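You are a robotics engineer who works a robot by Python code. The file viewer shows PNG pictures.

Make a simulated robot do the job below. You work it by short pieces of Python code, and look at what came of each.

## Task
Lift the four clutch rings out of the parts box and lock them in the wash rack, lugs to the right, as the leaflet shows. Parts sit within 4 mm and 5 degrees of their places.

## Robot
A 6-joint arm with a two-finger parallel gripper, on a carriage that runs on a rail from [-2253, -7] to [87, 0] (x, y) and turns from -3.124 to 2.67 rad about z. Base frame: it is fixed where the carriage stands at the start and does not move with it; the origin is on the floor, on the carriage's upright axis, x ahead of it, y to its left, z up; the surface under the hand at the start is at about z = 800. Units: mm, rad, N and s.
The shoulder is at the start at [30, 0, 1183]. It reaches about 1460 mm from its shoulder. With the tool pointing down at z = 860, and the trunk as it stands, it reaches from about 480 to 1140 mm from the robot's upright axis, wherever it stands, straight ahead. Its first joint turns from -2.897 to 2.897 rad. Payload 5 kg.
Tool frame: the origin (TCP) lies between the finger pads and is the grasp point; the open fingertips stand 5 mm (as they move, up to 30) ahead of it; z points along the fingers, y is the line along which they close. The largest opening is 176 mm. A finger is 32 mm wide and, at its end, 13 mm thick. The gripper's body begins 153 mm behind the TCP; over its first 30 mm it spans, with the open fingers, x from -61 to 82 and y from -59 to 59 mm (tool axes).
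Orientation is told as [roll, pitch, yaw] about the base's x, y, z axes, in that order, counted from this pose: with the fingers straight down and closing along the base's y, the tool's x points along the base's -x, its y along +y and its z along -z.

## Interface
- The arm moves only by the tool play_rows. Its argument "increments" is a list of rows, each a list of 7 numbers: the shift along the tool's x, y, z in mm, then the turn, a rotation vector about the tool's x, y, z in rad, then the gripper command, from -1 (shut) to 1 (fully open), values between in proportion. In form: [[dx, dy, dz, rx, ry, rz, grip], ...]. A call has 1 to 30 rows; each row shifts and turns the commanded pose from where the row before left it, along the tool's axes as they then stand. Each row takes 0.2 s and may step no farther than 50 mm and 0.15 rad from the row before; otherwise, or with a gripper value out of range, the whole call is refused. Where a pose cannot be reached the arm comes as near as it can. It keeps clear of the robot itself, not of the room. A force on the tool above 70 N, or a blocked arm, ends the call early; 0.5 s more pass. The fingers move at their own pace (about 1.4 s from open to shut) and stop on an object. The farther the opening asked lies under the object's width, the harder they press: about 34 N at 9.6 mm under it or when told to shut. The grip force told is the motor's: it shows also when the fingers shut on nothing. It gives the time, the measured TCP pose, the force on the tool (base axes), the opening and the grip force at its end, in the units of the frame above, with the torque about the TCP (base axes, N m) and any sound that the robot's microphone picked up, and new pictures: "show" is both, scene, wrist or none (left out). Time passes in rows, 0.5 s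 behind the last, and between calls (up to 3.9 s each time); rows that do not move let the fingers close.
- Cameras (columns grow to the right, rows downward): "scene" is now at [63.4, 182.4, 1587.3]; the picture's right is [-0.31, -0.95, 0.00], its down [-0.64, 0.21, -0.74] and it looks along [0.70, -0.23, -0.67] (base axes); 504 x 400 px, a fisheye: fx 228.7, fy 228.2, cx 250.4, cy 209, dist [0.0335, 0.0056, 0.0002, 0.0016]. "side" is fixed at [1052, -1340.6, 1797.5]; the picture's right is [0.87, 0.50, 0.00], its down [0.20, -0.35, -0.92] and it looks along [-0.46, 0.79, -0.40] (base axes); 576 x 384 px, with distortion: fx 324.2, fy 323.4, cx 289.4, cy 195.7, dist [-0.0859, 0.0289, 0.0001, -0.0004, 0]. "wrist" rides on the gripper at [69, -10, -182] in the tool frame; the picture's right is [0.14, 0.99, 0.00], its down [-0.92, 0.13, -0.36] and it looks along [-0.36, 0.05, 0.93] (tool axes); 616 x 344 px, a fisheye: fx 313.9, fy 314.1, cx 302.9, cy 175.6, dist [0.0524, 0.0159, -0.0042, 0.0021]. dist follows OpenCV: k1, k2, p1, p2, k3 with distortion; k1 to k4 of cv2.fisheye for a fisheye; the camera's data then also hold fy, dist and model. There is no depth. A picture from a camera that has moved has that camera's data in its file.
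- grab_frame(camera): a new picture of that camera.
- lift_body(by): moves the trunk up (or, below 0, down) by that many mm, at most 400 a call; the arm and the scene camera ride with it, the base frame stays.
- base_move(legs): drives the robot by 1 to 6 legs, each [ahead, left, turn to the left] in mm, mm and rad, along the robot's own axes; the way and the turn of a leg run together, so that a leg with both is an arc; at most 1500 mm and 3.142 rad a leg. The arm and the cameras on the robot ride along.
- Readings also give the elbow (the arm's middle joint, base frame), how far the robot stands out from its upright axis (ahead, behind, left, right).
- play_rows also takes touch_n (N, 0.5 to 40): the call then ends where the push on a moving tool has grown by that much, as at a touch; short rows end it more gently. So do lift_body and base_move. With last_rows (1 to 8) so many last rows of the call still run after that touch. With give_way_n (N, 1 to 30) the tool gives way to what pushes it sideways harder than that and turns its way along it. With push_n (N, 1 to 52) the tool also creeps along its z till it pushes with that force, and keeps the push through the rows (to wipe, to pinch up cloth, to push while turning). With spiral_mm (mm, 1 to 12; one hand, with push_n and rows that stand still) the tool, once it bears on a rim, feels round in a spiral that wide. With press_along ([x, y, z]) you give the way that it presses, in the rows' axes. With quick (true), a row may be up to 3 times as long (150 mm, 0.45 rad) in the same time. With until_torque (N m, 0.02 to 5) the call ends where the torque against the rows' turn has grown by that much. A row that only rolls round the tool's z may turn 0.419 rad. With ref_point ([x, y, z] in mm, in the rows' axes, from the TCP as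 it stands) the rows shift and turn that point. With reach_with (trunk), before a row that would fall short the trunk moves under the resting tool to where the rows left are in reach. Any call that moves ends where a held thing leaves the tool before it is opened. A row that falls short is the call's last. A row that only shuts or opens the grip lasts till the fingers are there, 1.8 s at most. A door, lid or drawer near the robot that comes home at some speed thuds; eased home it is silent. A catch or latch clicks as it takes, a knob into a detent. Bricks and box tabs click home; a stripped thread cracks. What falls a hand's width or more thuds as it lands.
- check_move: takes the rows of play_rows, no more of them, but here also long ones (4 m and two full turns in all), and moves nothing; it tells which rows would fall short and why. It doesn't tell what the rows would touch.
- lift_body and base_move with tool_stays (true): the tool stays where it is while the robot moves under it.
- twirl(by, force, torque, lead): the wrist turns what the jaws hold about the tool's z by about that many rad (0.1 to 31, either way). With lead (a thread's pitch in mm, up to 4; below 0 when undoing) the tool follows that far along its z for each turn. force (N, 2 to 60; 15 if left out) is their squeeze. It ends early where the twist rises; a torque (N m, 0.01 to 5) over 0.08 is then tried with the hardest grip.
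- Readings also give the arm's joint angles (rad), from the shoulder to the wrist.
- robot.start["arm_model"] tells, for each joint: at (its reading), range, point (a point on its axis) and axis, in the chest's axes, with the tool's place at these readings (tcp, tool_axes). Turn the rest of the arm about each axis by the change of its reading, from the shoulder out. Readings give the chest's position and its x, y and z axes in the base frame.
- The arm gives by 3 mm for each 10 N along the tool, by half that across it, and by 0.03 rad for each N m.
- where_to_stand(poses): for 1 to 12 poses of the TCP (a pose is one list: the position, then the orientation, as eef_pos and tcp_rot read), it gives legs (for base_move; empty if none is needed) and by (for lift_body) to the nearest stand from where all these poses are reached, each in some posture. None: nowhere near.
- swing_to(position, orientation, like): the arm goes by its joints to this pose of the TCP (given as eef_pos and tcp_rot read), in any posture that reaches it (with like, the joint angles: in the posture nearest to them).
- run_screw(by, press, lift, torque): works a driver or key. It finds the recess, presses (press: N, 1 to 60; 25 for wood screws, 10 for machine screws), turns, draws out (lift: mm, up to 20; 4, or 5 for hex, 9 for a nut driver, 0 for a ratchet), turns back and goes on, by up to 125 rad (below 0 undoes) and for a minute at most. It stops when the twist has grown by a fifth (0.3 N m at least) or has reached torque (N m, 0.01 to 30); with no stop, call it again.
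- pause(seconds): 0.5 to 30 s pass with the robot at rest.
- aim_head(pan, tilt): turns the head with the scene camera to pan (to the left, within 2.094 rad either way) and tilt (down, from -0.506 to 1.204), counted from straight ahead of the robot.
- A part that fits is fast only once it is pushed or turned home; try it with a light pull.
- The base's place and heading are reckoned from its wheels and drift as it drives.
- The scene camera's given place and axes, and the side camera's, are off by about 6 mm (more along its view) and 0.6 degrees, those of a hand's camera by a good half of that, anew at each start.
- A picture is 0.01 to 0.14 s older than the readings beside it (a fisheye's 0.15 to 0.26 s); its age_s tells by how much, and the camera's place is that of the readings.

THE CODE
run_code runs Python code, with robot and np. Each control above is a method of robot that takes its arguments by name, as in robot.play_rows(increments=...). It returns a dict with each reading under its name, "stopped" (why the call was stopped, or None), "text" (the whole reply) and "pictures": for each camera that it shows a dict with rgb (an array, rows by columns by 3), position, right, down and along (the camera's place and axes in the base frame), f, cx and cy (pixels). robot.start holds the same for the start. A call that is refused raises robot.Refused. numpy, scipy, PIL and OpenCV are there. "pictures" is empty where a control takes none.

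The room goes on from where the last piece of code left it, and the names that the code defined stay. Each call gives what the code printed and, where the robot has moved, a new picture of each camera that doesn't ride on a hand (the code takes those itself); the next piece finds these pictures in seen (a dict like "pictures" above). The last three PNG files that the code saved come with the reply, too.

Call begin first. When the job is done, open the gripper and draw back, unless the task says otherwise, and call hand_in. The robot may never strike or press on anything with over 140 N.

Request:
begin()

```text
The code runs in /workdir/runs/start0.
t: 0.0
eef_pos: [506.5, -395.7, 1123.2]
tcp_rot: [-0.001, 0.0, 0.002]
wrist_force: [-0.5, -0.7, 0.6]
ft_torque: [0.01, -0.01, 0.01]
opening: 176.0
gripper_force: 0.1
joint angles: [0.693, 0.36, 0.0, 2.046, 0.0, 0.735, -0.693]
elbow: [239.6, -172.9, 1776.0]
trunk travel left (down, up): [-150.0, 200.0]
robot x, y, heading: [-1.8, 3.7, -0.001]
stands out: [580.0, 2484.0, 353.0, 516.0]
chest position: [-0.2, 1.0, 1182.2]
chest axes: [[1.0, 0.0, 0.0], [0.0, 1.0, 0.0], [0.0, 0.0, 1.0]]
head pan, tilt: [-0.319, 0.735]
at 0 s; pictures: scene, side
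```

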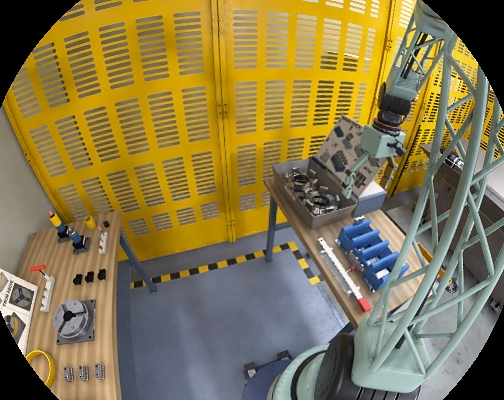

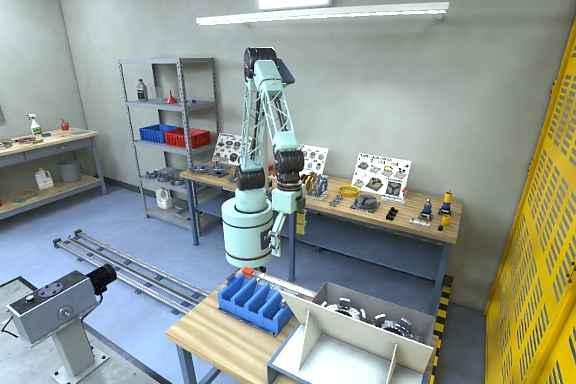

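```python
import numpy as np, cv2
from PIL import Image
print({k:v for k,v in robot.start.items() if k not in('pictures','text')})
for c in ['scene','side','wrist']:
    r=robot.grab_frame(camera=c)
    p=r['pictures'][c]
    print(c,{k:v for k,v in p.items() if k!='rgb'})
    im=Image.fromarray(p['rgb']); im=im.resize((im.width*3,im.height*3),Image.LANCZOS); im.save(f'{c}.png')
```

```text
{'stopped': None, 't': 0.0, 'eef_pos': [506.5, -395.7, 1123.2], 'tcp_rot': [-0.001, 0.0, 0.002], 'wrist_force': [-0.5, -0.7, 0.6], 'ft_torque': [0.01, -0.01, 0.01], 'opening': 176.0, 'gripper_force': 0.1, 'joint angles': [0.693, 0.36, 0.0, 2.046, 0.0, 0.735, -0.693], 'elbow': [239.6, -172.9, 1776.0], 'trunk travel left (down, up)': [-150.0, 200.0], 'robot x, y, heading': [-1.8, 3.7, -0.001], 'stands out': [580.0, 2484.0, 353.0, 516.0], 'chest position': [-0.2, 1.0, 1182.2], 'chest axes': [[1.0, 0.0, 0.0], [0.0, 1.0, 0.0], [0.0, 0.0, 1.0]], 'head pan, tilt': [-0.319, 0.735], 'arm_model': {'at': [0.69272, 0.36024, 0.0, 2.04587, 0.0, 0.73548, -0.69272], 'range': [[-2.86234, 2.86234], [-1.46608, 2.05949], [0.0, 0.0], [0.03491, 2.56563], [-2.86234, 2.86234], [-2.00713, 2.00713], [-3.00197, 3.00197]], 'point': [[30.0, 0.0, -178.0], [30.0, 0.0, 0.0], [82.9, -43.9, 182.4], [238.6, -173.1, 592.0], [342.0, -259.0, 510.6], [507.1, -396.0, 273.4], [507.1, -396.0, 203.4]], 'axis': [[0.0, 0.0, -1.0], [0.6387, 0.7695, 0.0], [0.0, 0.0, 0.0], [0.6387, 0.7695, 0.0], [0.5163, -0.4285, -0.7415], [0.6387, 0.7695, 0.0], [0.0, 0.0, -1.0]], 'slides': [False, False, False, False, False, False, False], 'tcp': [507.1, -396.1, -59.6], 'tool_axes': [[-1.0, 0.0, 0.0], [0.0, 1.0, 0.0], [0.0, 0.0, -1.0]]}}
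scene {'position': array([  63.4,  182.4, 1587.3]), 'right': array([-0.3142, -0.9494,  0.    ]), 'down': array([-0.6366,  0.2107, -0.7419]), 'along': array([ 0.7043, -0.2331, -0.6706]), 'f': 228.7, 'cx': 250.4, 'cy': 209.0, 'fy': 228.2, 'dist': array([0.0335, 0.0056, 0.0002, 0.0016]), 'model': 'fisheye', 'age_s': 0.22}
side {'position': array([ 1052. , -1340.6,  1797.5]), 'right': array([0.8651, 0.5015, 0.    ]), 'down': array([ 0.2012, -0.3471, -0.916 ]), 'along': array([-0.4594,  0.7925, -0.4012]), 'f': 324.2, 'cx': 289.4, 'cy': 195.7, 'fy': 323.4, 'dist': array([-0.0859,  0.0289,  0.0001, -0.0004,  0.    ]), 'model': 'radial', 'age_s': 0.041}
wrist {'position': array([ 439.1, -405.3, 1306.9]), 'right': array([-1.379e-01,  9.904e-01,  2.000e-04]), 'down': array([0.9229, 0.1284, 0.3631]), 'along': array([ 0.3595,  0.0503, -0.9317]), 'f': 313.9, 'cx': 302.9, 'cy': 175.6, 'fy': 314.1, 'dist': array([ 0.0524,  0.0159, -0.0042,  0.0021]), 'model': 'fisheye', 'age_s': 0.221}
at 0 s; pictures: scene.png, side.png, wrist.png
```

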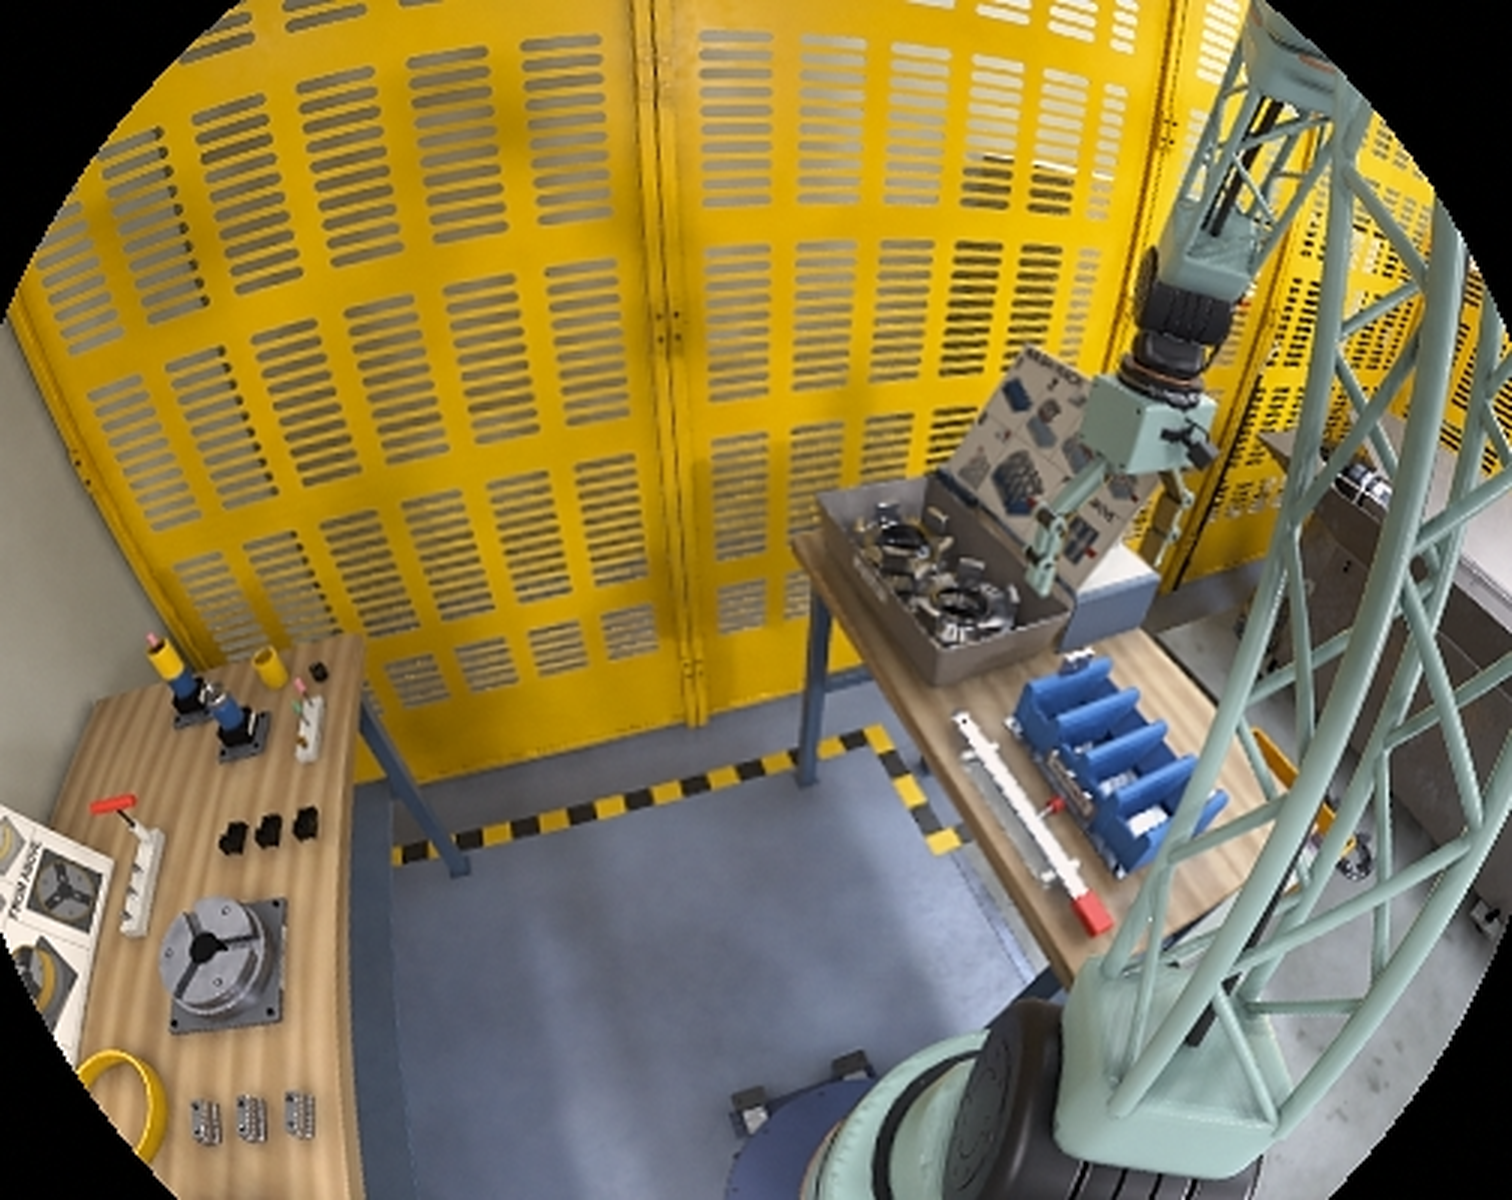

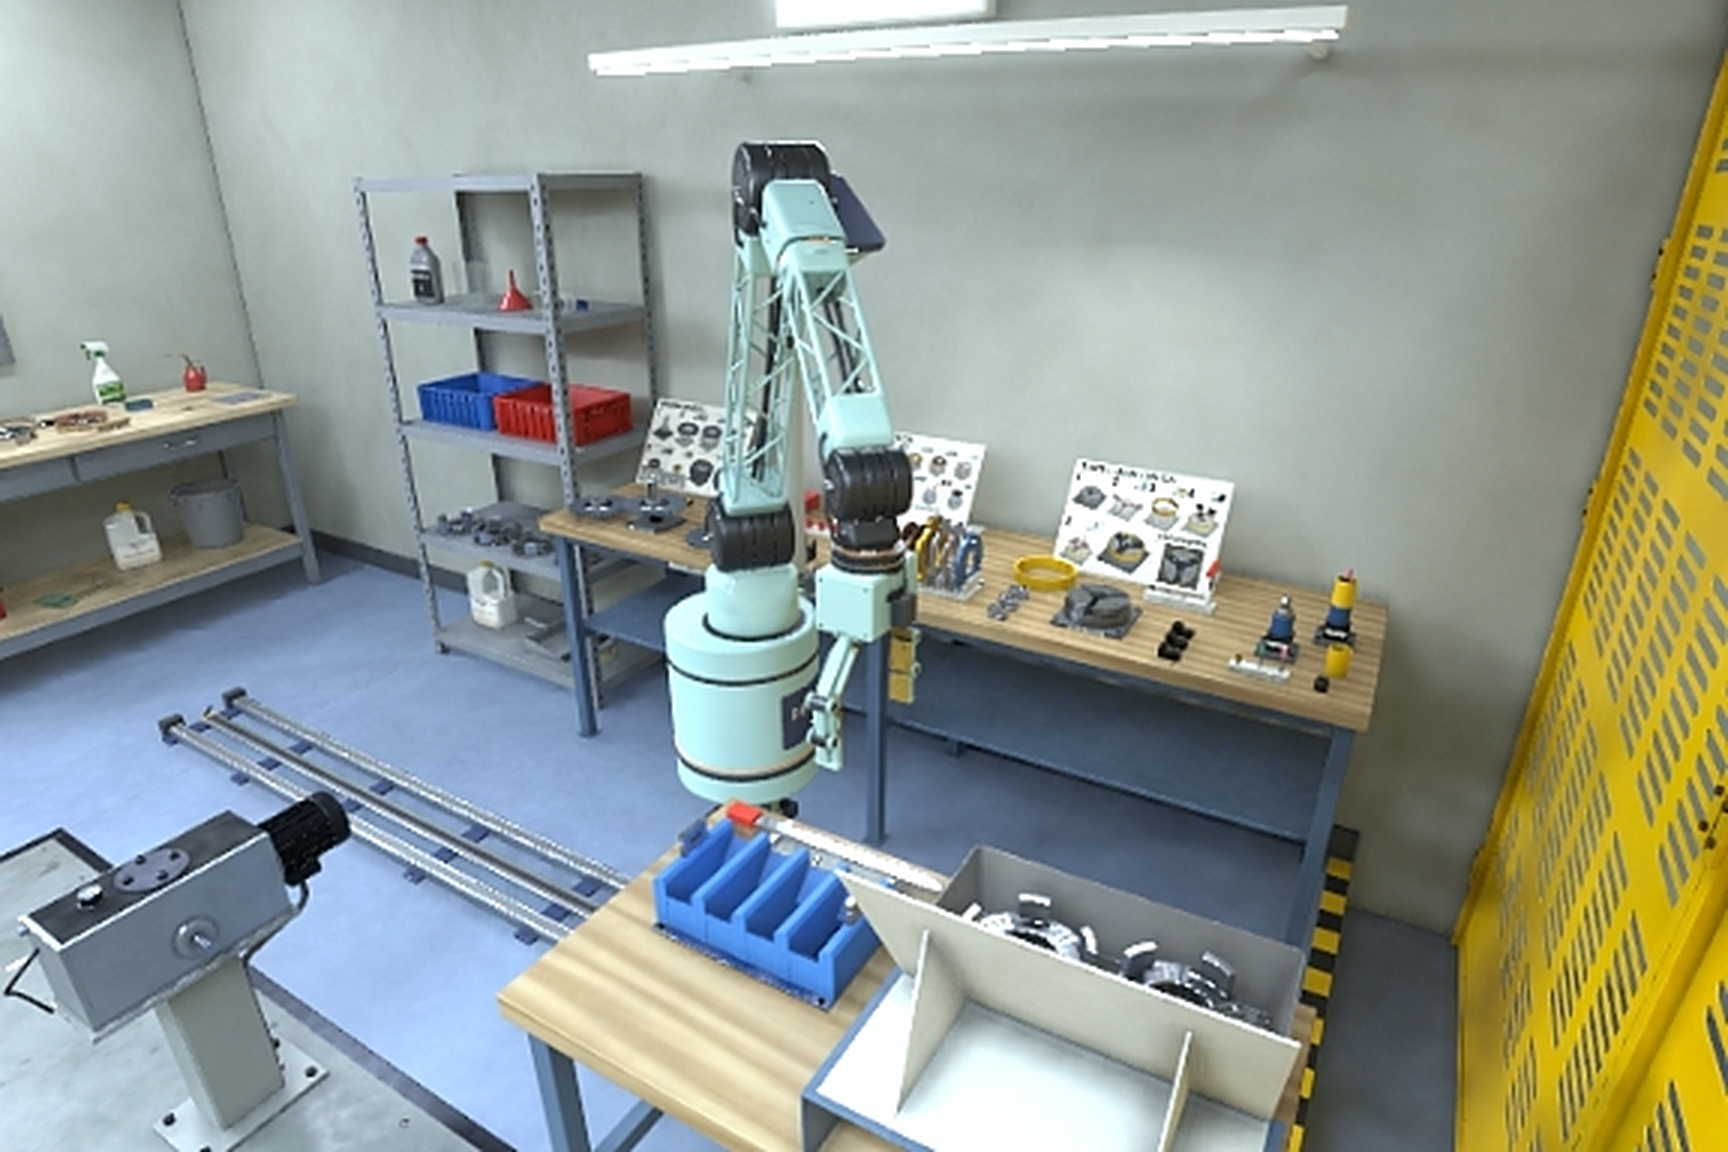

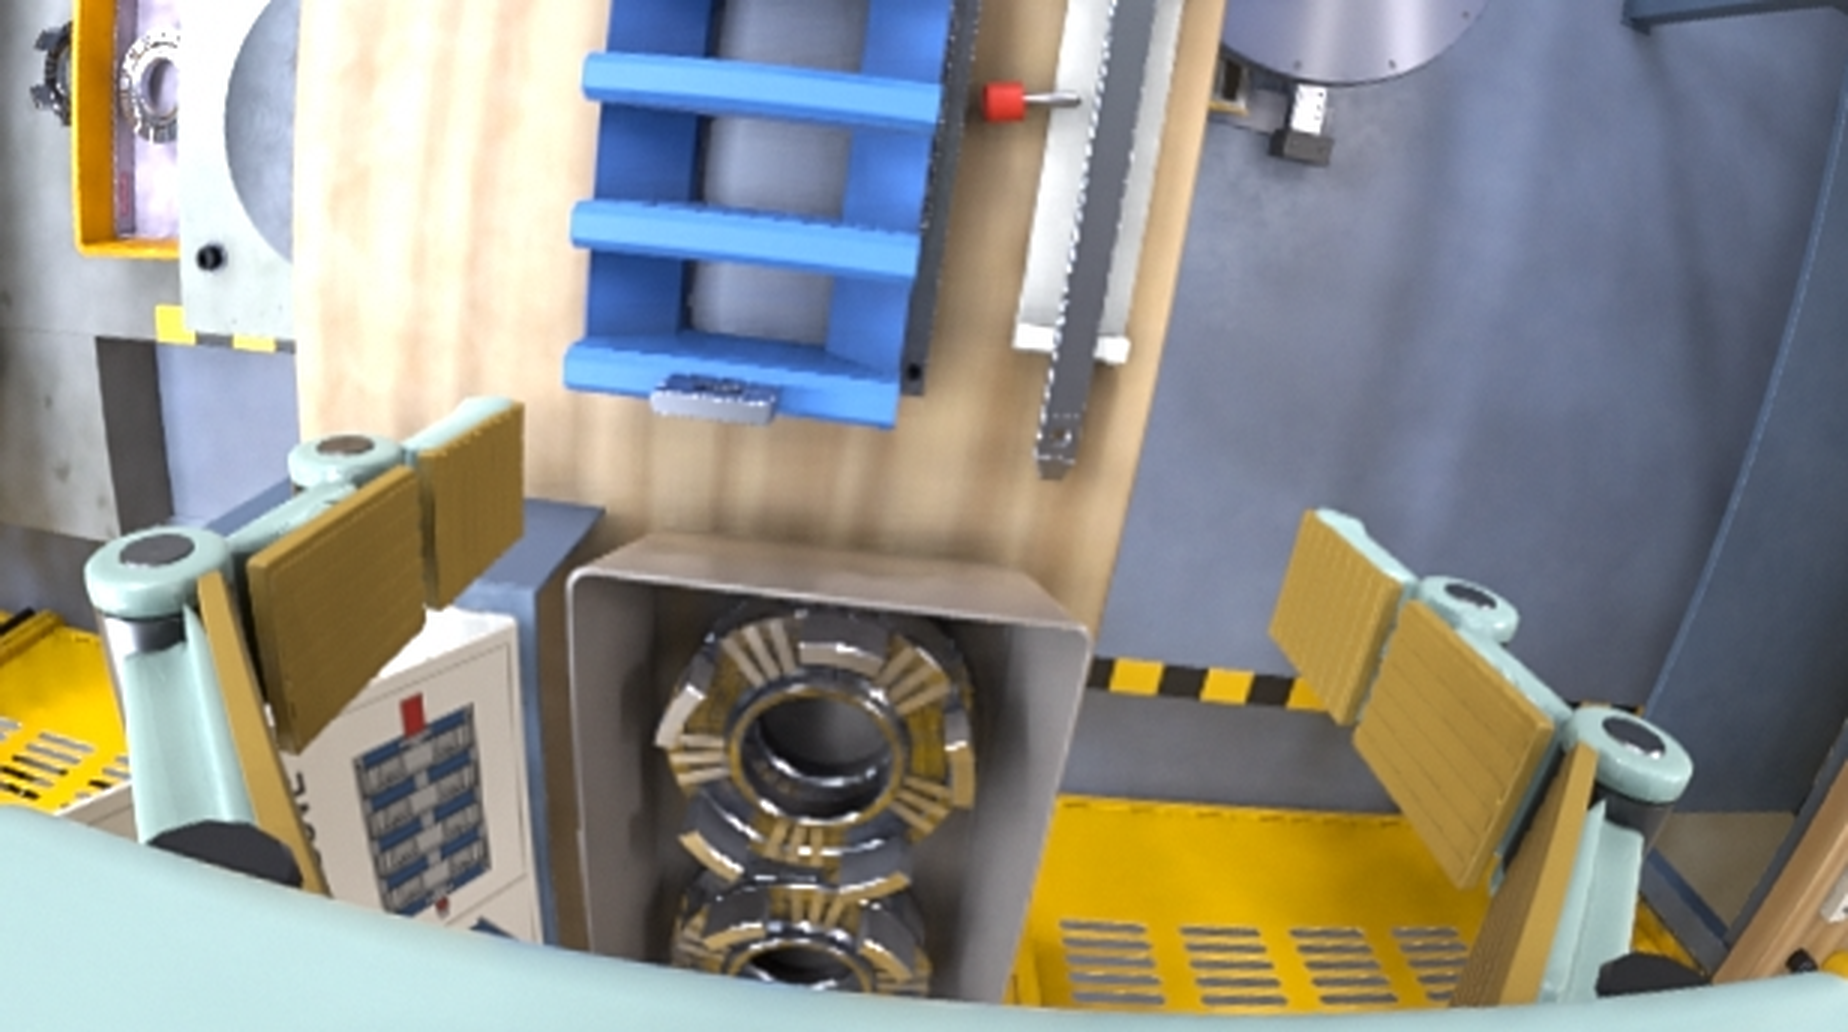

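```python
from scipy.spatial.transform import Rotation as Rot
import pickle, os
R0=np.diag([-1.,1,-1])
def rpy2R(r): return Rot.from_euler('xyz',r).as_matrix()@R0
def R2rpy(R): return Rot.from_matrix(R@R0.T).as_euler('xyz')
def K(p): return np.array([[p['f'],0,p['cx']],[0,p['fy'],p['cy']],[0,0,1.]])
def camR(p): return np.array([p['right'],p['down'],p['along']])
def proj(p,X):
    X=np.atleast_2d(np.array(X,float)); c=(X-p['position'])@camR(p).T
    if p['model']=='fisheye':
        r=np.hypot(c[:,0],c[:,1])+1e-12; th=np.arctan2(r,c[:,2]); k=p['dist']
        td=th*(1+k[0]*th**2+k[1]*th**4+k[2]*th**6+k[3]*th**8)
        return np.c_[p['f']*td*c[:,0]/r+p['cx'],p['fy']*td*c[:,1]/r+p['cy']]
    return cv2.projectPoints(c.reshape(-1,1,3),np.zeros(3),np.zeros(3),K(p),np.array(p['dist']))[0].reshape(-1,2)
def ray(p,uv):
    uv=np.atleast_2d(np.array(uv,float))
    if p['model']=='fisheye':
        x=(uv[:,0]-p['cx'])/p['f']; y=(uv[:,1]-p['cy'])/p['fy']; td=np.hypot(x,y)+1e-12; th=td.copy(); k=p['dist']
        for _ in range(20): th=td/(1+k[0]*th**2+k[1]*th**4+k[2]*th**6+k[3]*th**8)
        c=np.c_[np.sin(th)*x/td,np.sin(th)*y/td,np.cos(th)]
    else:
        n=cv2.undistortPoints(uv.reshape(-1,1,2),K(p),np.array(p['dist'])).reshape(-1,2); c=np.c_[n,np.ones(len(n))]; c/=np.linalg.norm(c,axis=1)[:,None]
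    return c@camR(p)
def onz(p,uv,z):
    d=ray(p,uv); t=(z-p['position'][2])/d[:,2]; return p['position']+d*t[:,None]
def tri(obs):
    A=np.zeros((3,3));b=np.zeros(3)
    for p,uv in obs:
        d=ray(p,uv)[0]; M=np.eye(3)-np.outer(d,d); A+=M; b+=M@p['position']
    X=np.linalg.solve(A,b)
    return X,[np.round(proj(p,X)[0]-uv,1) for p,uv in obs]
P={}
def snap(name,cam='wrist',s=3,save=True):
    r=robot.grab_frame(camera=cam); p=r['pictures'][cam]; P[name]=p
    if 'eef_pos' in r: p['eef']=np.array(r['eef_pos']); p['rot']=np.array(r['tcp_rot'])
    if save:
        im=Image.fromarray(p['rgb']); im.resize((im.width*s,im.height*s),Image.LANCZOS).save(f'{name}.png')
    return p
np.set_printoptions(precision=2,suppress=True,linewidth=160)
w0=snap('w0',save=False); s0=snap('s0','scene',save=False); d0=snap('d0','side',save=False)
print(robot.grab_frame(camera='wrist').keys())
f3=lambda u,v:(np.array([u,v])+.5)/3-.5
print('box corner near-front', tri([(w0,f3(1088,628)),(s0,f3(937,655)),(d0,f3(975,848))]))
print('leaflet top left', tri([(s0,f3(1028,345)),(d0,f3(1300,1043))]))
print('box far front', tri([(s0,f3(818,494)),(d0,f3(1302,950))]))
print('pin', tri([(w0,f3(1004,102)),(s0,f3(1056,805))]))
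print('handle', tri([(d0,f3(745,812)),(s0,f3(1093,912))]))
print('leaflet top right', onz(d0,f3(835,872),1150))
```

```text
dict_keys(['stopped', 'text', 'taken', 'pictures'])
box corner near-front (array([ 631.29, -293.35,  905.71]), [array([-1.2, -1.5]), array([1.4, 1.1]), array([ 2.3, -0.9])])
leaflet top left (array([1081.1 , -720.71, 1190.55]), [array([0.8, 0.8]), array([ 2.4, -1.3])])
box far front (array([1073.97, -288.87,  916.85]), [array([1.1, 1.3]), array([ 2.1, -1.4])])
pin (array([ 392.85, -365.83,  820.37]), [array([-1. , -2.1]), array([-0.7, -0.3])])
handle (array([ 227.2 , -317.9 ,  828.59]), [array([0.4, 0.1]), array([0.5, 0.2])])
leaflet top right [[ 636.5  -691.89 1150.  ]]
at 0 s; pictures: none, as the robot has not moved
```

```python
S={'pos':np.array(robot.start['eef_pos']),'R':rpy2R(robot.start['tcp_rot']),'g':1.0,'r':robot.start}
def upd(r,quiet=False):
    S['pos']=np.array(r['eef_pos'],float); S['R']=rpy2R(r['tcp_rot']); S['r']=r
    if not quiet:
        print('t',r['t'],'pos',r['eef_pos'],'rot',r['tcp_rot'],'F',r['wrist_force'],'T',r['ft_torque'],'open',r['opening'],'gf',r['gripper_force'],'stop',r['stopped'])
        ex={k:v for k,v in r.items() if k not in ('t','eef_pos','tcp_rot','wrist_force','ft_torque','opening','gripper_force','stopped','text','pictures','elbow','trunk travel left (down, up)','robot x, y, heading','stands out','chest position','chest axes','head pan, tilt')}
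        print('   ',ex)
    return r
def rows_to(pos,R,g=None,step=40,astep=0.12,p0=None,Rs=None):
    p0=S['pos'] if p0 is None else np.array(p0,float); Rs=S['R'] if Rs is None else Rs
    g=S['g'] if g is None else g
    pos=np.array(pos,float); rv=Rot.from_matrix(Rs.T@R).as_rotvec()
    n=max(1,int(np.ceil(max(np.linalg.norm(pos-p0)/step,np.linalg.norm(rv)/astep))))
    rows=[];Rc=Rs.copy()
    for i in range(n):
        d=Rc.T@((pos-p0)/n); rows.append([*map(float,d),*map(float,rv/n),float(g)]); Rc=Rc@Rot.from_rotvec(rv/n).as_matrix()
    return rows
def go(pos,R=None,g=None,step=40,astep=0.12,quiet=False,**kw):
    R=S['R'] if R is None else R
    if g is not None: S['g']=g
    rows=rows_to(pos,R,None,step,astep)
    for i in range(0,len(rows),30):
        r=robot.play_rows(increments=rows[i:i+30],**kw); upd(r,quiet or i+30<len(rows) and not r['stopped'])
        if r['stopped']: 
            print('STOPPED',r['stopped']); break
    return r
def chk(pos,R,p0=None,Rs=None):
    rows=rows_to(pos,R,None,100,0.3,p0,Rs)
    r=robot.check_move(increments=rows); print(r['text']); return r
CAMP=np.array([69,-10,-182.])
Rs0=rpy2R(robot.start['tcp_rot'])
CAMP=Rs0.T@(w0['position']-np.array(robot.start['eef_pos'])); CAMR=camR(w0)@Rs0
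print(CAMP,CAMR)
def lookpose(campos,target,xhint):
    # tool pose so that wrist cam at campos looks at target; tool x about xhint
    a=np.array(target,float)-campos; a/=np.linalg.norm(a)
    xh=np.array(xhint,float); x=xh-a*(a@xh); x/=np.linalg.norm(x); B=np.c_[x,np.cross(a,x),a]
    at=CAMR[2]; xt=np.array([1.,0,0]); xt=xt-at*(at@xt); xt/=np.linalg.norm(xt); A=np.c_[xt,np.cross(at,xt),at]
    R=B@A.T
    return np.array(campos,float)-R@CAMP,R
pos,R=lookpose(np.array([850,-300,1300.]),[860,-620,1020],[0,0,1])
print(pos,R2rpy(R),R); chk(pos,R)
pos,R=lookpose(np.array([850,-300,1300.]),[860,-640,1080],[0,0,-1])
print(pos,R2rpy(R),R); chk(pos,R)
```

```text
[  67.42   -9.65 -183.69] [[ 0.14  0.99 -0.  ]
 [-0.92  0.13 -0.36]
 [-0.36  0.05  0.93]]
[ 854.98 -449.48 1173.49] [-0.05  1.22  1.6 ] [[ 0.01 -1.    0.08]
 [-0.34 -0.08 -0.94]
 [ 0.94 -0.02 -0.34]]
every row is in reach
[ 854.47 -462.65 1190.92] [-0.05 -0.63 -1.54] [[-0.02  1.   -0.04]
 [ 0.81 -0.   -0.59]
 [-0.59 -0.04 -0.81]]
every row is in reach
at 0 s; pictures: scene, side
```

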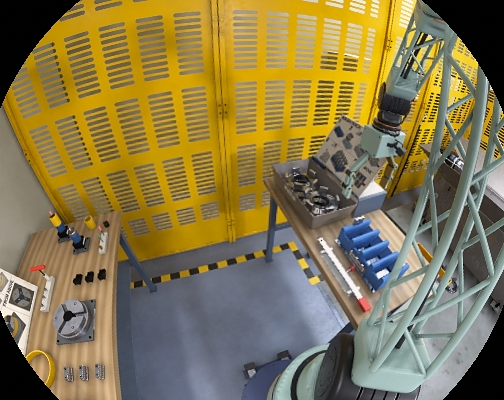

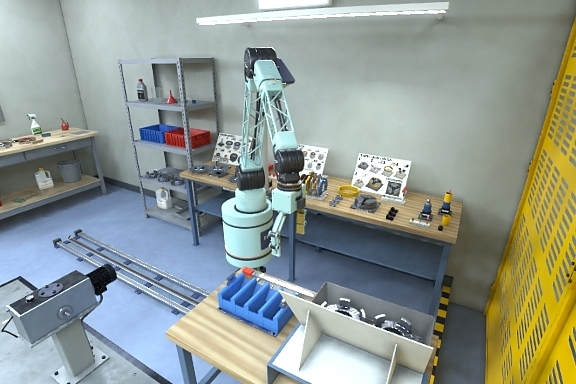

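```python
go([600,-380,1200])
pos,R=lookpose(np.array([850,-290,1280.]),[860,-620,1020],[0,0,1])
go(pos,R)
snap('leaf1')
```

```text
t 1.3 pos [602.7, -378.8, 1202.2] rot [-0.003, 0.006, 0.002] F [-0.6, -0.5, -1.1] T [0.01, -0.03, -0.01] open 176.0 gf 0.1 stop None
    {'joint angles': [0.581, 0.374, 0.0, 1.819, -0.007, 0.955, -0.578], "joints allow a turn about the tool's z of": [3.491, -2.443]}
t 5.2 pos [854.4, -448.2, 1158.9] rot [-0.071, 1.269, 1.583] F [-1.0, -0.8, 0.0] T [0.03, -0.02, 0.01] open 176.0 gf 0.0 stop None
    {'joint angles': [0.162, 0.787, 0.0, 1.719, -1.585, 1.183, -0.649], "joints allow a turn about the tool's z of": [3.665, -2.269]}
at 5 s; pictures: scene, side, leaf1.png
```

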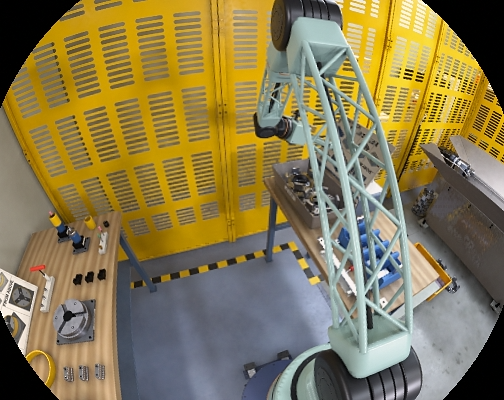

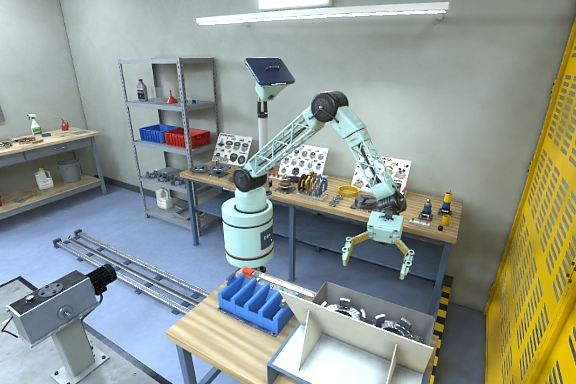

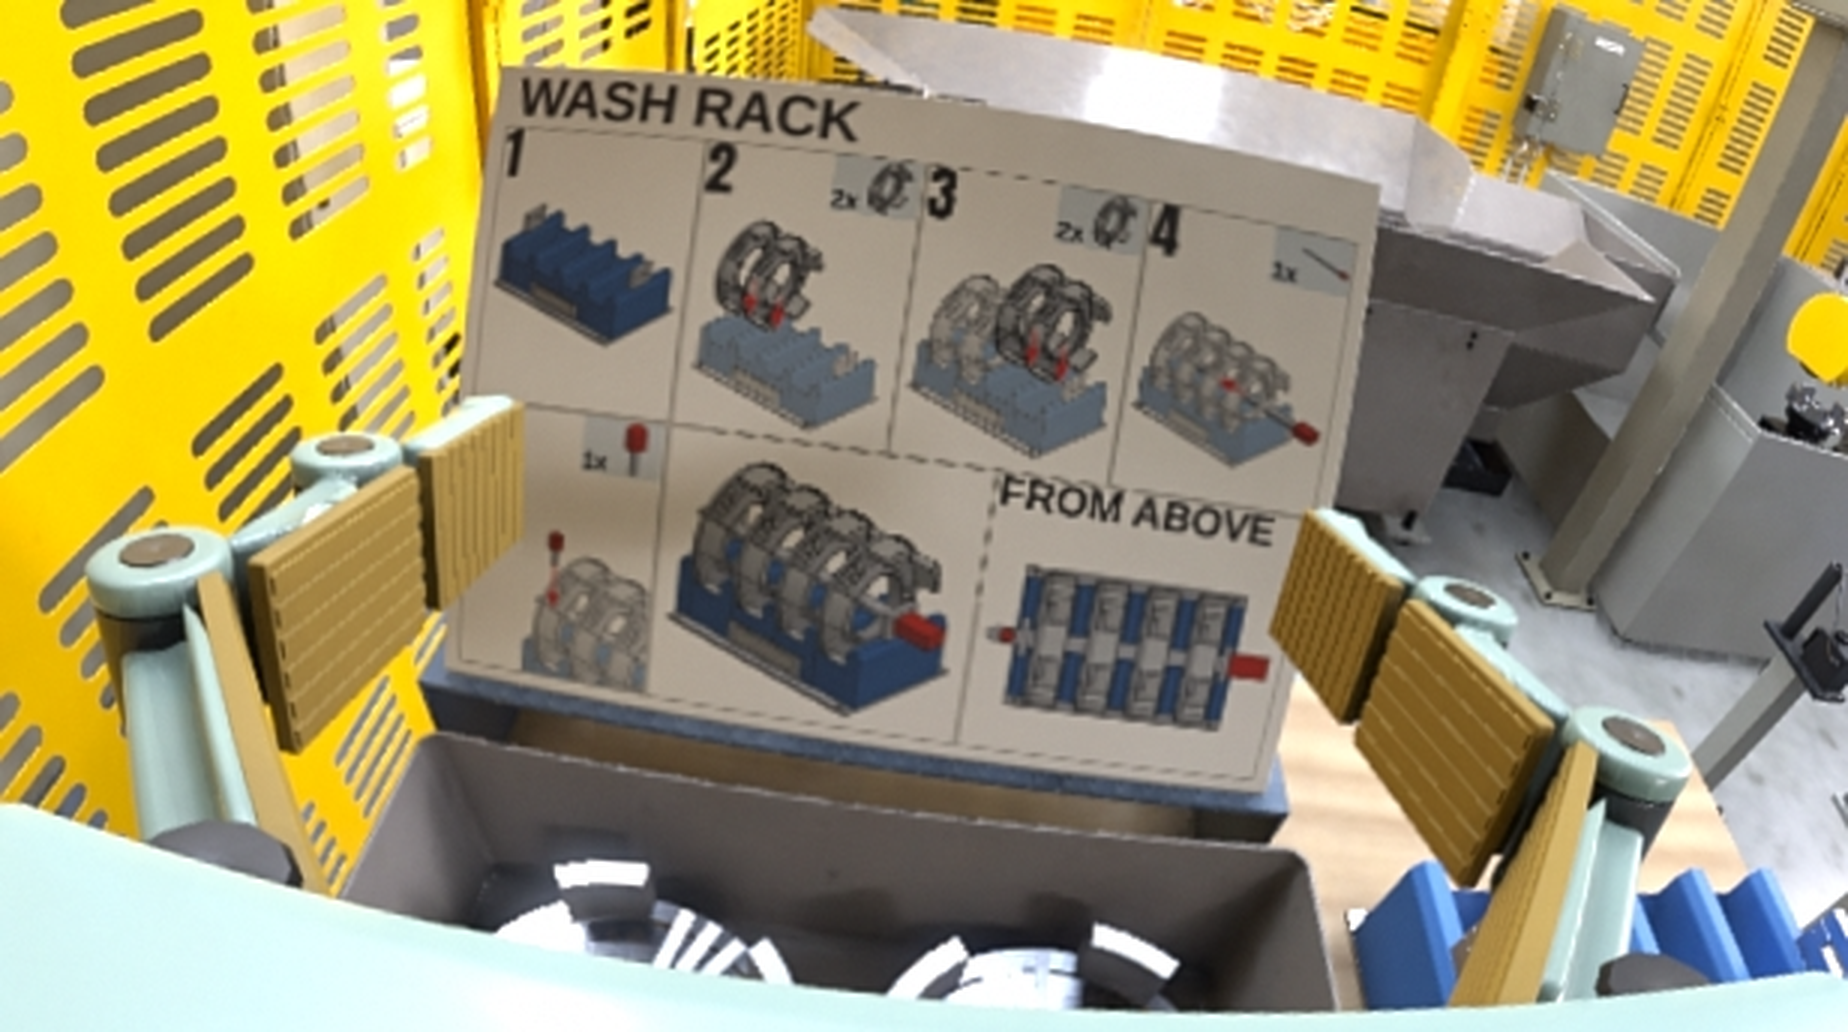

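```python
l1=P['leaf1']
TL=tri([(l1,f3(503,66)),(s0,f3(1028,345)),(d0,f3(1300,1043))]);print(TL)
TR=tri([(l1,f3(1381,184)),(d0,f3(835,872))]);print(TR)
BR=tri([(l1,f3(1271,792)),(w0,f3(516,618))]);print(BR)
```

```text
(array([1083.05, -717.88, 1186.77]), [array([ 2.7, -3.1]), array([0.1, 1.3]), array([ 3.1, -0.7])])
(array([ 662.54, -729.6 , 1185.21]), [array([ 1.9, -0.8]), array([0.6, 0.9])])
(array([ 661.34, -570.27,  925.41]), [array([0.8, 3.8]), array([-3.7,  1.5])])
at 5 s; pictures: none, as the robot has not moved
```

```python
up=np.array([0,-155,260.]); up/=np.linalg.norm(up); nrm=np.array([0,up[2],-up[1]])
def leafpt(x,h): return np.array([x,-568,925.])+up*h
for nm,x,h in [('leaf2',930,150),('leaf3',790,150),('leaf4',800,60)]:
    t=leafpt(x,h)
    pos,R=lookpose(t+nrm*275,t,[0,0,1])
    print('clear',(pos-t)@nrm,pos)
    go(pos,R,step=25,touch_n=None) if False else go(pos,R,step=25)
    snap(nm)
```

```text
clear 79.13352999999988 [ 930.31 -578.49 1097.14]
t 7.1 pos [930.3, -576.6, 1097.7] rot [-0.079, 1.401, 1.542] F [-0.6, 0.5, -0.2] T [-0.02, 0.01, 0.05] open 176.0 gf 0.1 stop None
    {'joint angles': [0.276, 1.023, 0.0, 1.412, -1.71, 1.229, -0.696], "joints allow a turn about the tool's z of": [3.665, -2.269]}
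clear 79.13352999999988 [ 790.31 -578.49 1097.14]
t 8.7 pos [788.9, -580.1, 1096.8] rot [-0.063, 1.4, 1.573] F [0.1, -0.2, 0.5] T [0.04, 0.03, -0.03] open 176.0 gf 0.0 stop None
    {'joint angles': [0.328, 0.892, 0.0, 1.794, -1.855, 1.246, -0.431], "joints allow a turn about the tool's z of": [3.316, -2.443]}
clear 79.13352999999978 [ 800.31 -532.41 1019.83]
t 9.9 pos [798.5, -532.1, 1019.0] rot [-0.057, 1.404, 1.56] F [-1.1, 0.7, 0.0] T [-0.01, 0.02, 0.01] open 176.0 gf 0.0 stop None
    {'joint angles': [0.265, 1.0, 0.0, 1.777, -1.805, 1.306, -0.351], "joints allow a turn about the tool's z of": [3.316, -2.618]}
at 10 s; pictures: scene, side, leaf2.png, leaf3.png, leaf4.png
```

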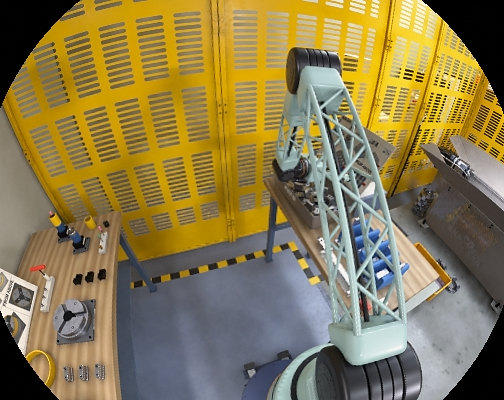

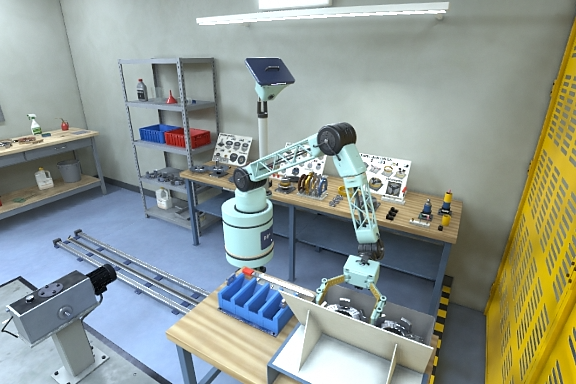

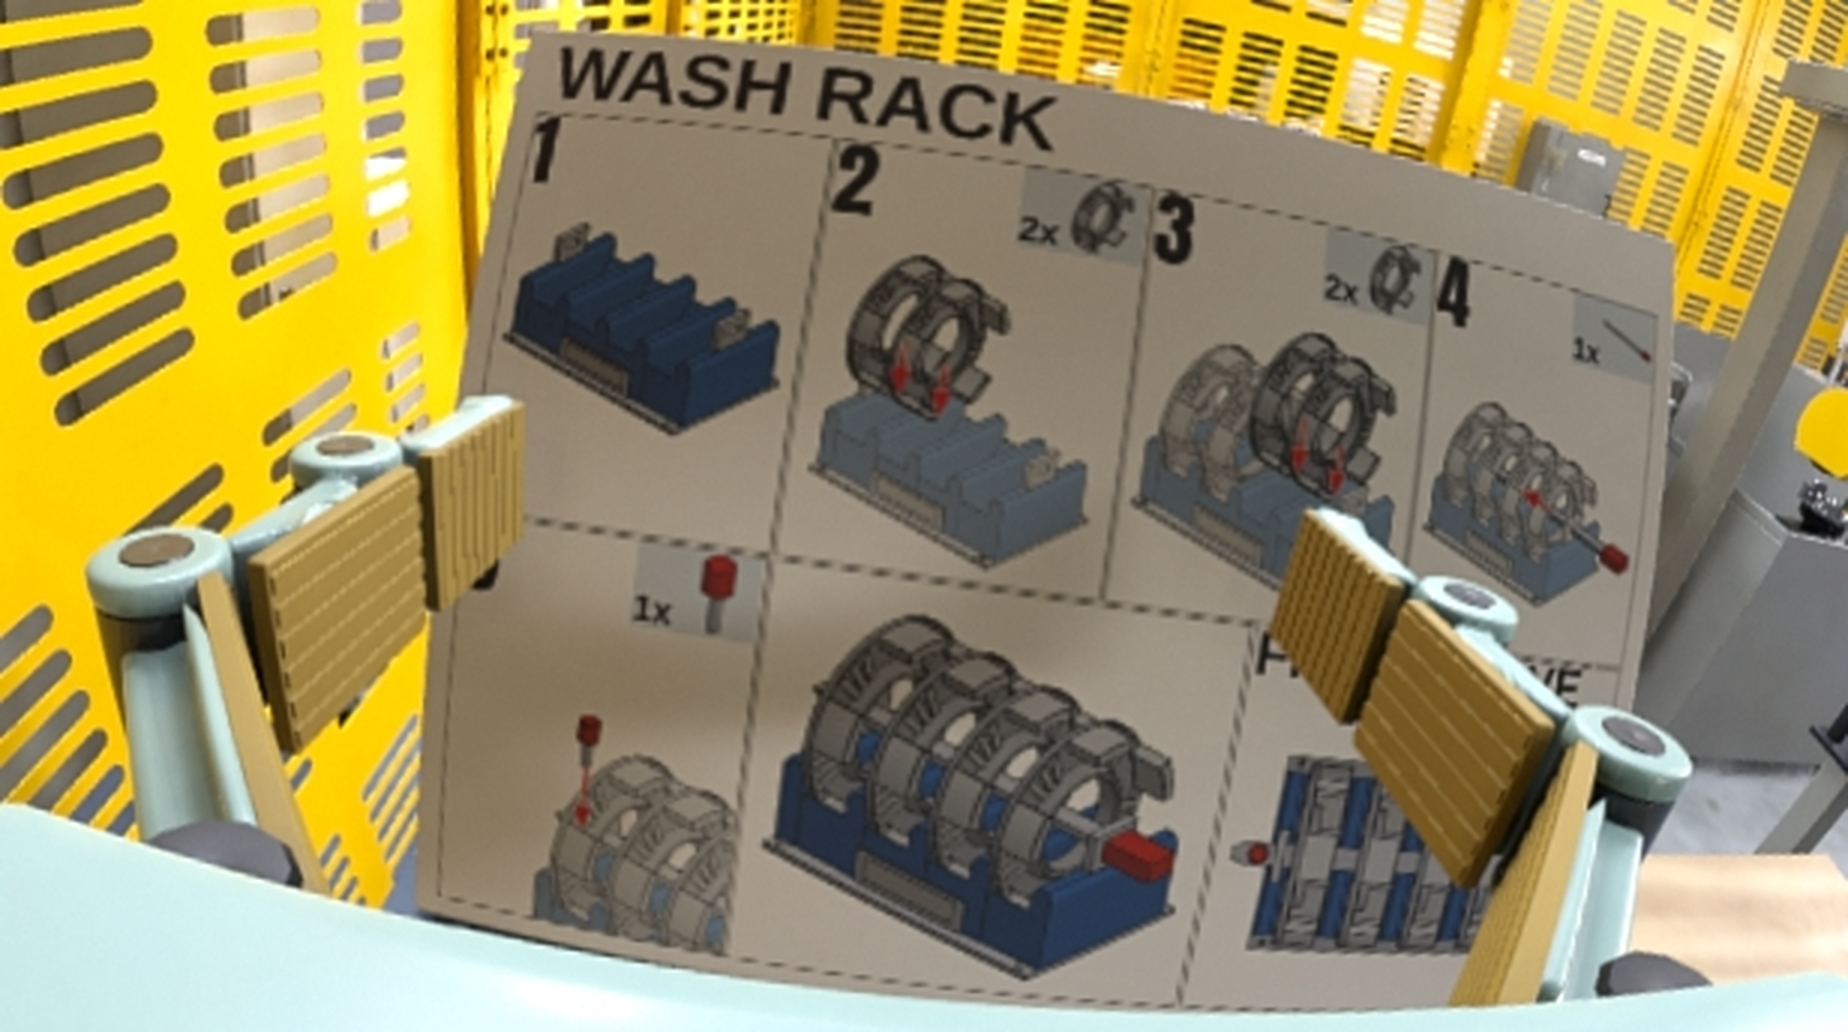

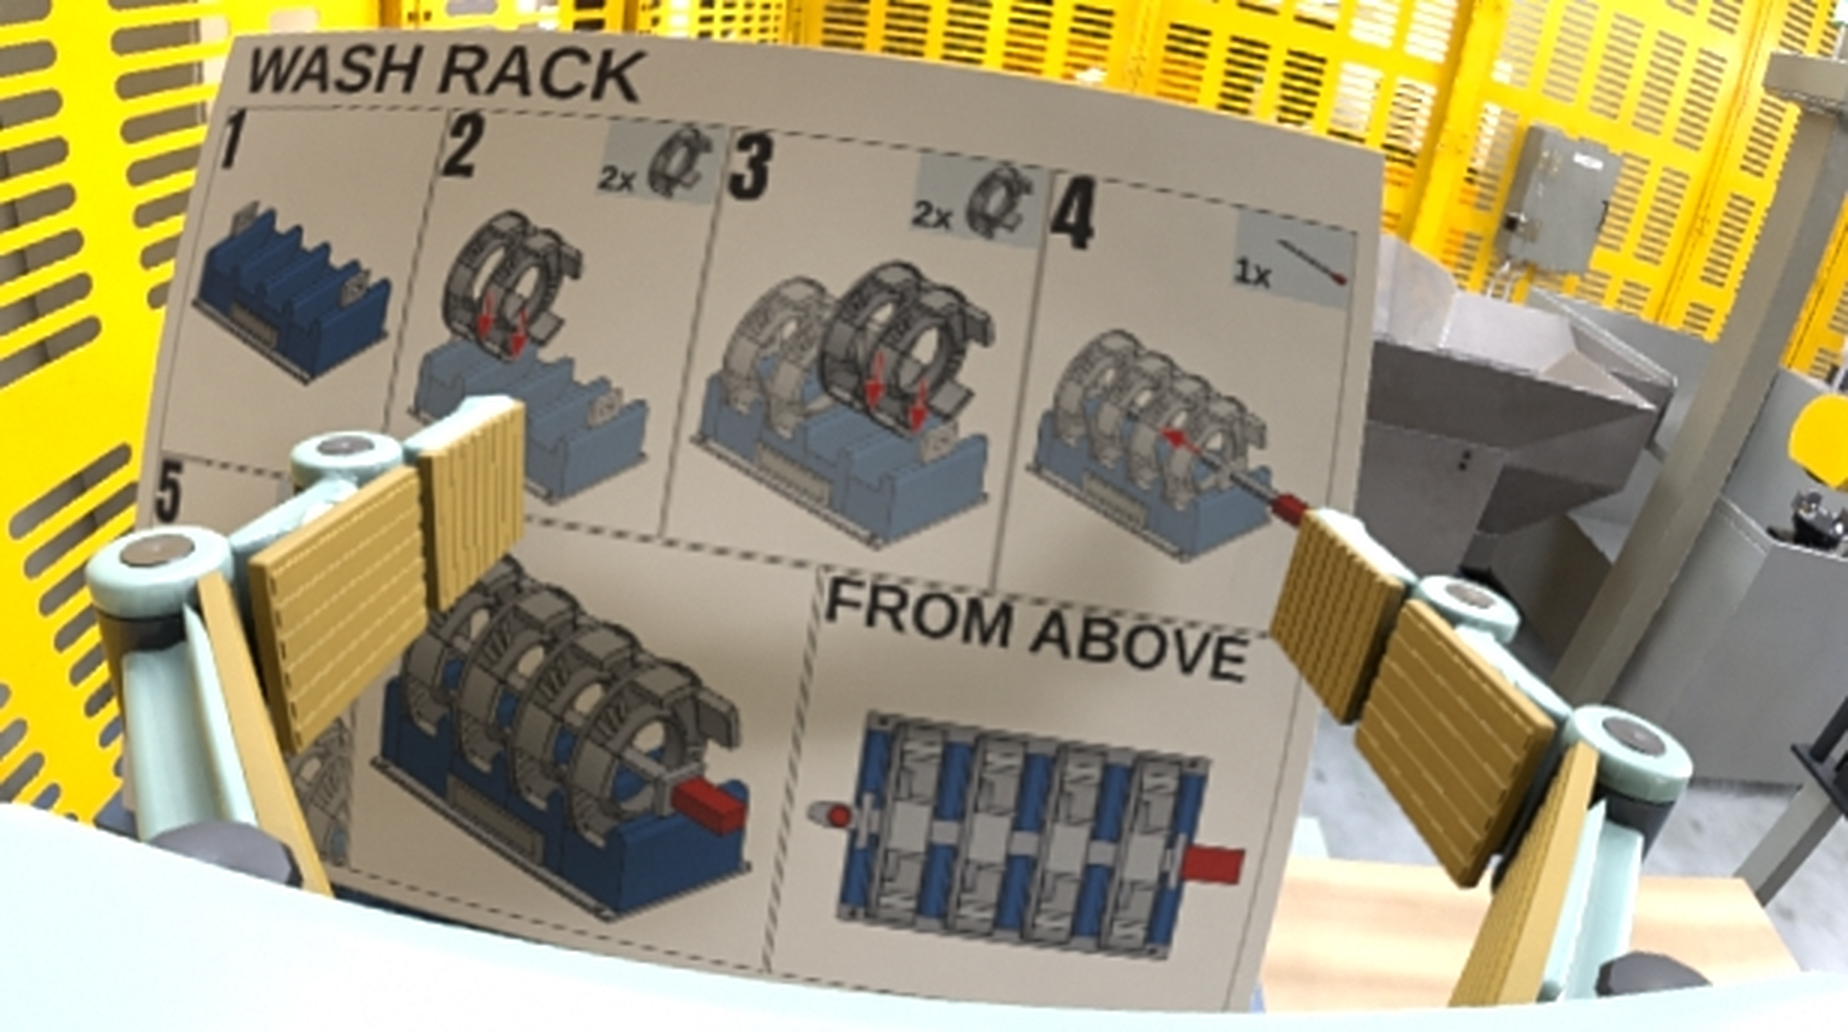

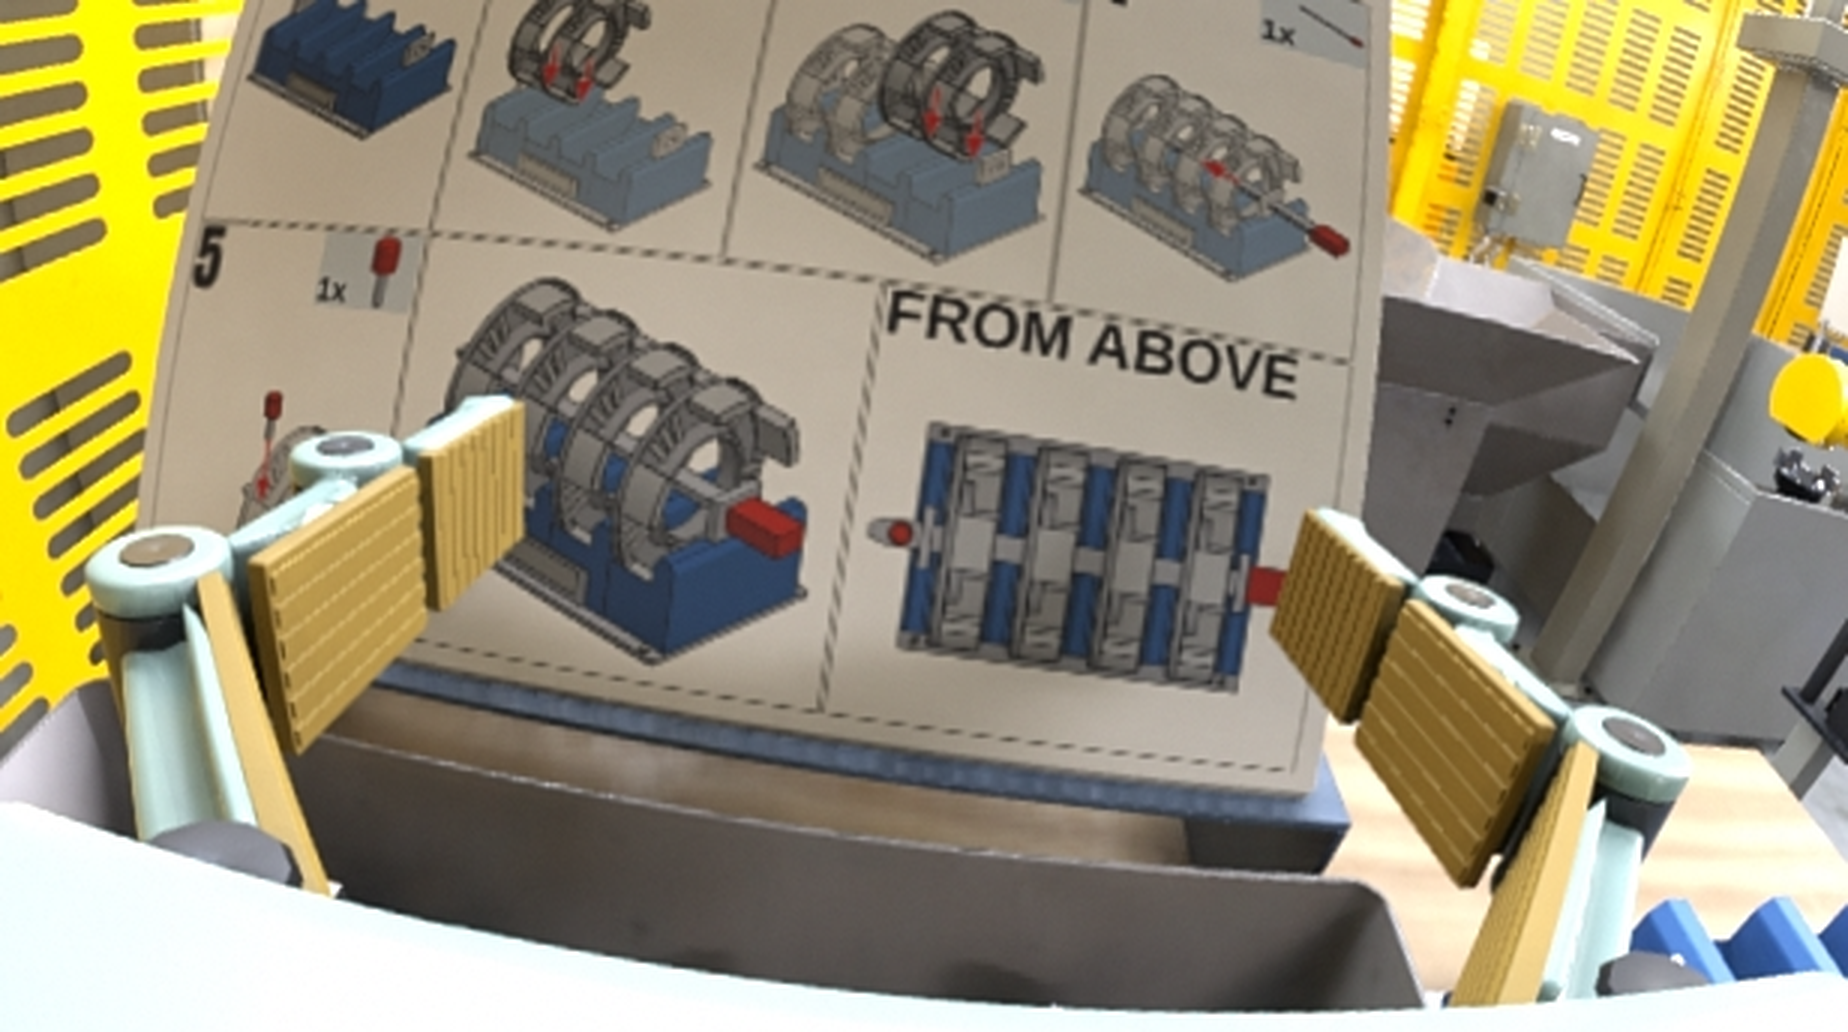

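```python
go([800,-440,1150])
Rd=rpy2R([0,0,0])
def lookdown(cam,yaw=0,tgt=None):
    cam=np.array(cam,float); tgt=cam-[0,0,100] if tgt is None else tgt
    return lookpose(cam,tgt,[-np.cos(yaw),-np.sin(yaw),0])
pos,R=lookdown([800,-410,1290],0,[850,-410,850]); print(pos,R2rpy(R))
go(pos,R); snap('box1')
pos,R=lookdown([740,-410,1200],0); go(pos,R); snap('box2')
pos,R=lookdown([950,-410,1200],0); go(pos,R); snap('box3')
```

```text
t 11.3 pos [803.3, -438.1, 1150.8] rot [-0.055, 1.395, 1.57] F [-0.1, -1.1, 0.3] T [0.03, -0.01, -0.02] open 176.0 gf 0.0 stop None
    {'joint angles': [0.145, 0.805, 0.0, 1.838, -1.66, 1.323, -0.496], "joints allow a turn about the tool's z of": [3.491, -2.443]}
[ 818.91 -410.31 1095.02] [-0.05  0.25  0.  ]
t 15.0 pos [818.9, -413.5, 1098.6] rot [-0.064, 0.263, -0.012] F [-1.0, -0.6, -0.2] T [0.03, -0.04, 0.01] open 176.0 gf 0.0 stop None
    {'joint angles': [0.422, 0.845, 0.0, 1.171, -0.166, 1.346, -0.363], "joints allow a turn about the tool's z of": [3.316, -2.618]}
t 16.3 pos [732.7, -408.6, 1003.0] rot [-0.054, 0.364, -0.002] F [-0.1, 0.3, 0.4] T [0.01, -0.06, 0.02] open 176.0 gf 0.0 stop None
    {'joint angles': [0.443, 0.852, 0.0, 1.408, -0.218, 1.199, -0.34], "joints allow a turn about the tool's z of": [3.316, -2.618]}
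t 18.1 pos [946.7, -411.2, 1004.5] rot [-0.053, 0.367, 0.005] F [0.3, -0.3, 0.2] T [0.02, 0.07, -0.01] open 176.0 gf 0.1 stop None
    {'joint angles': [0.363, 1.281, 0.0, 0.408, -0.183, 1.777, -0.386], "joints allow a turn about the tool's z of": [3.316, -2.618]}
at 18 s; pictures: scene, side, box1.png, box2.png, box3.png
```

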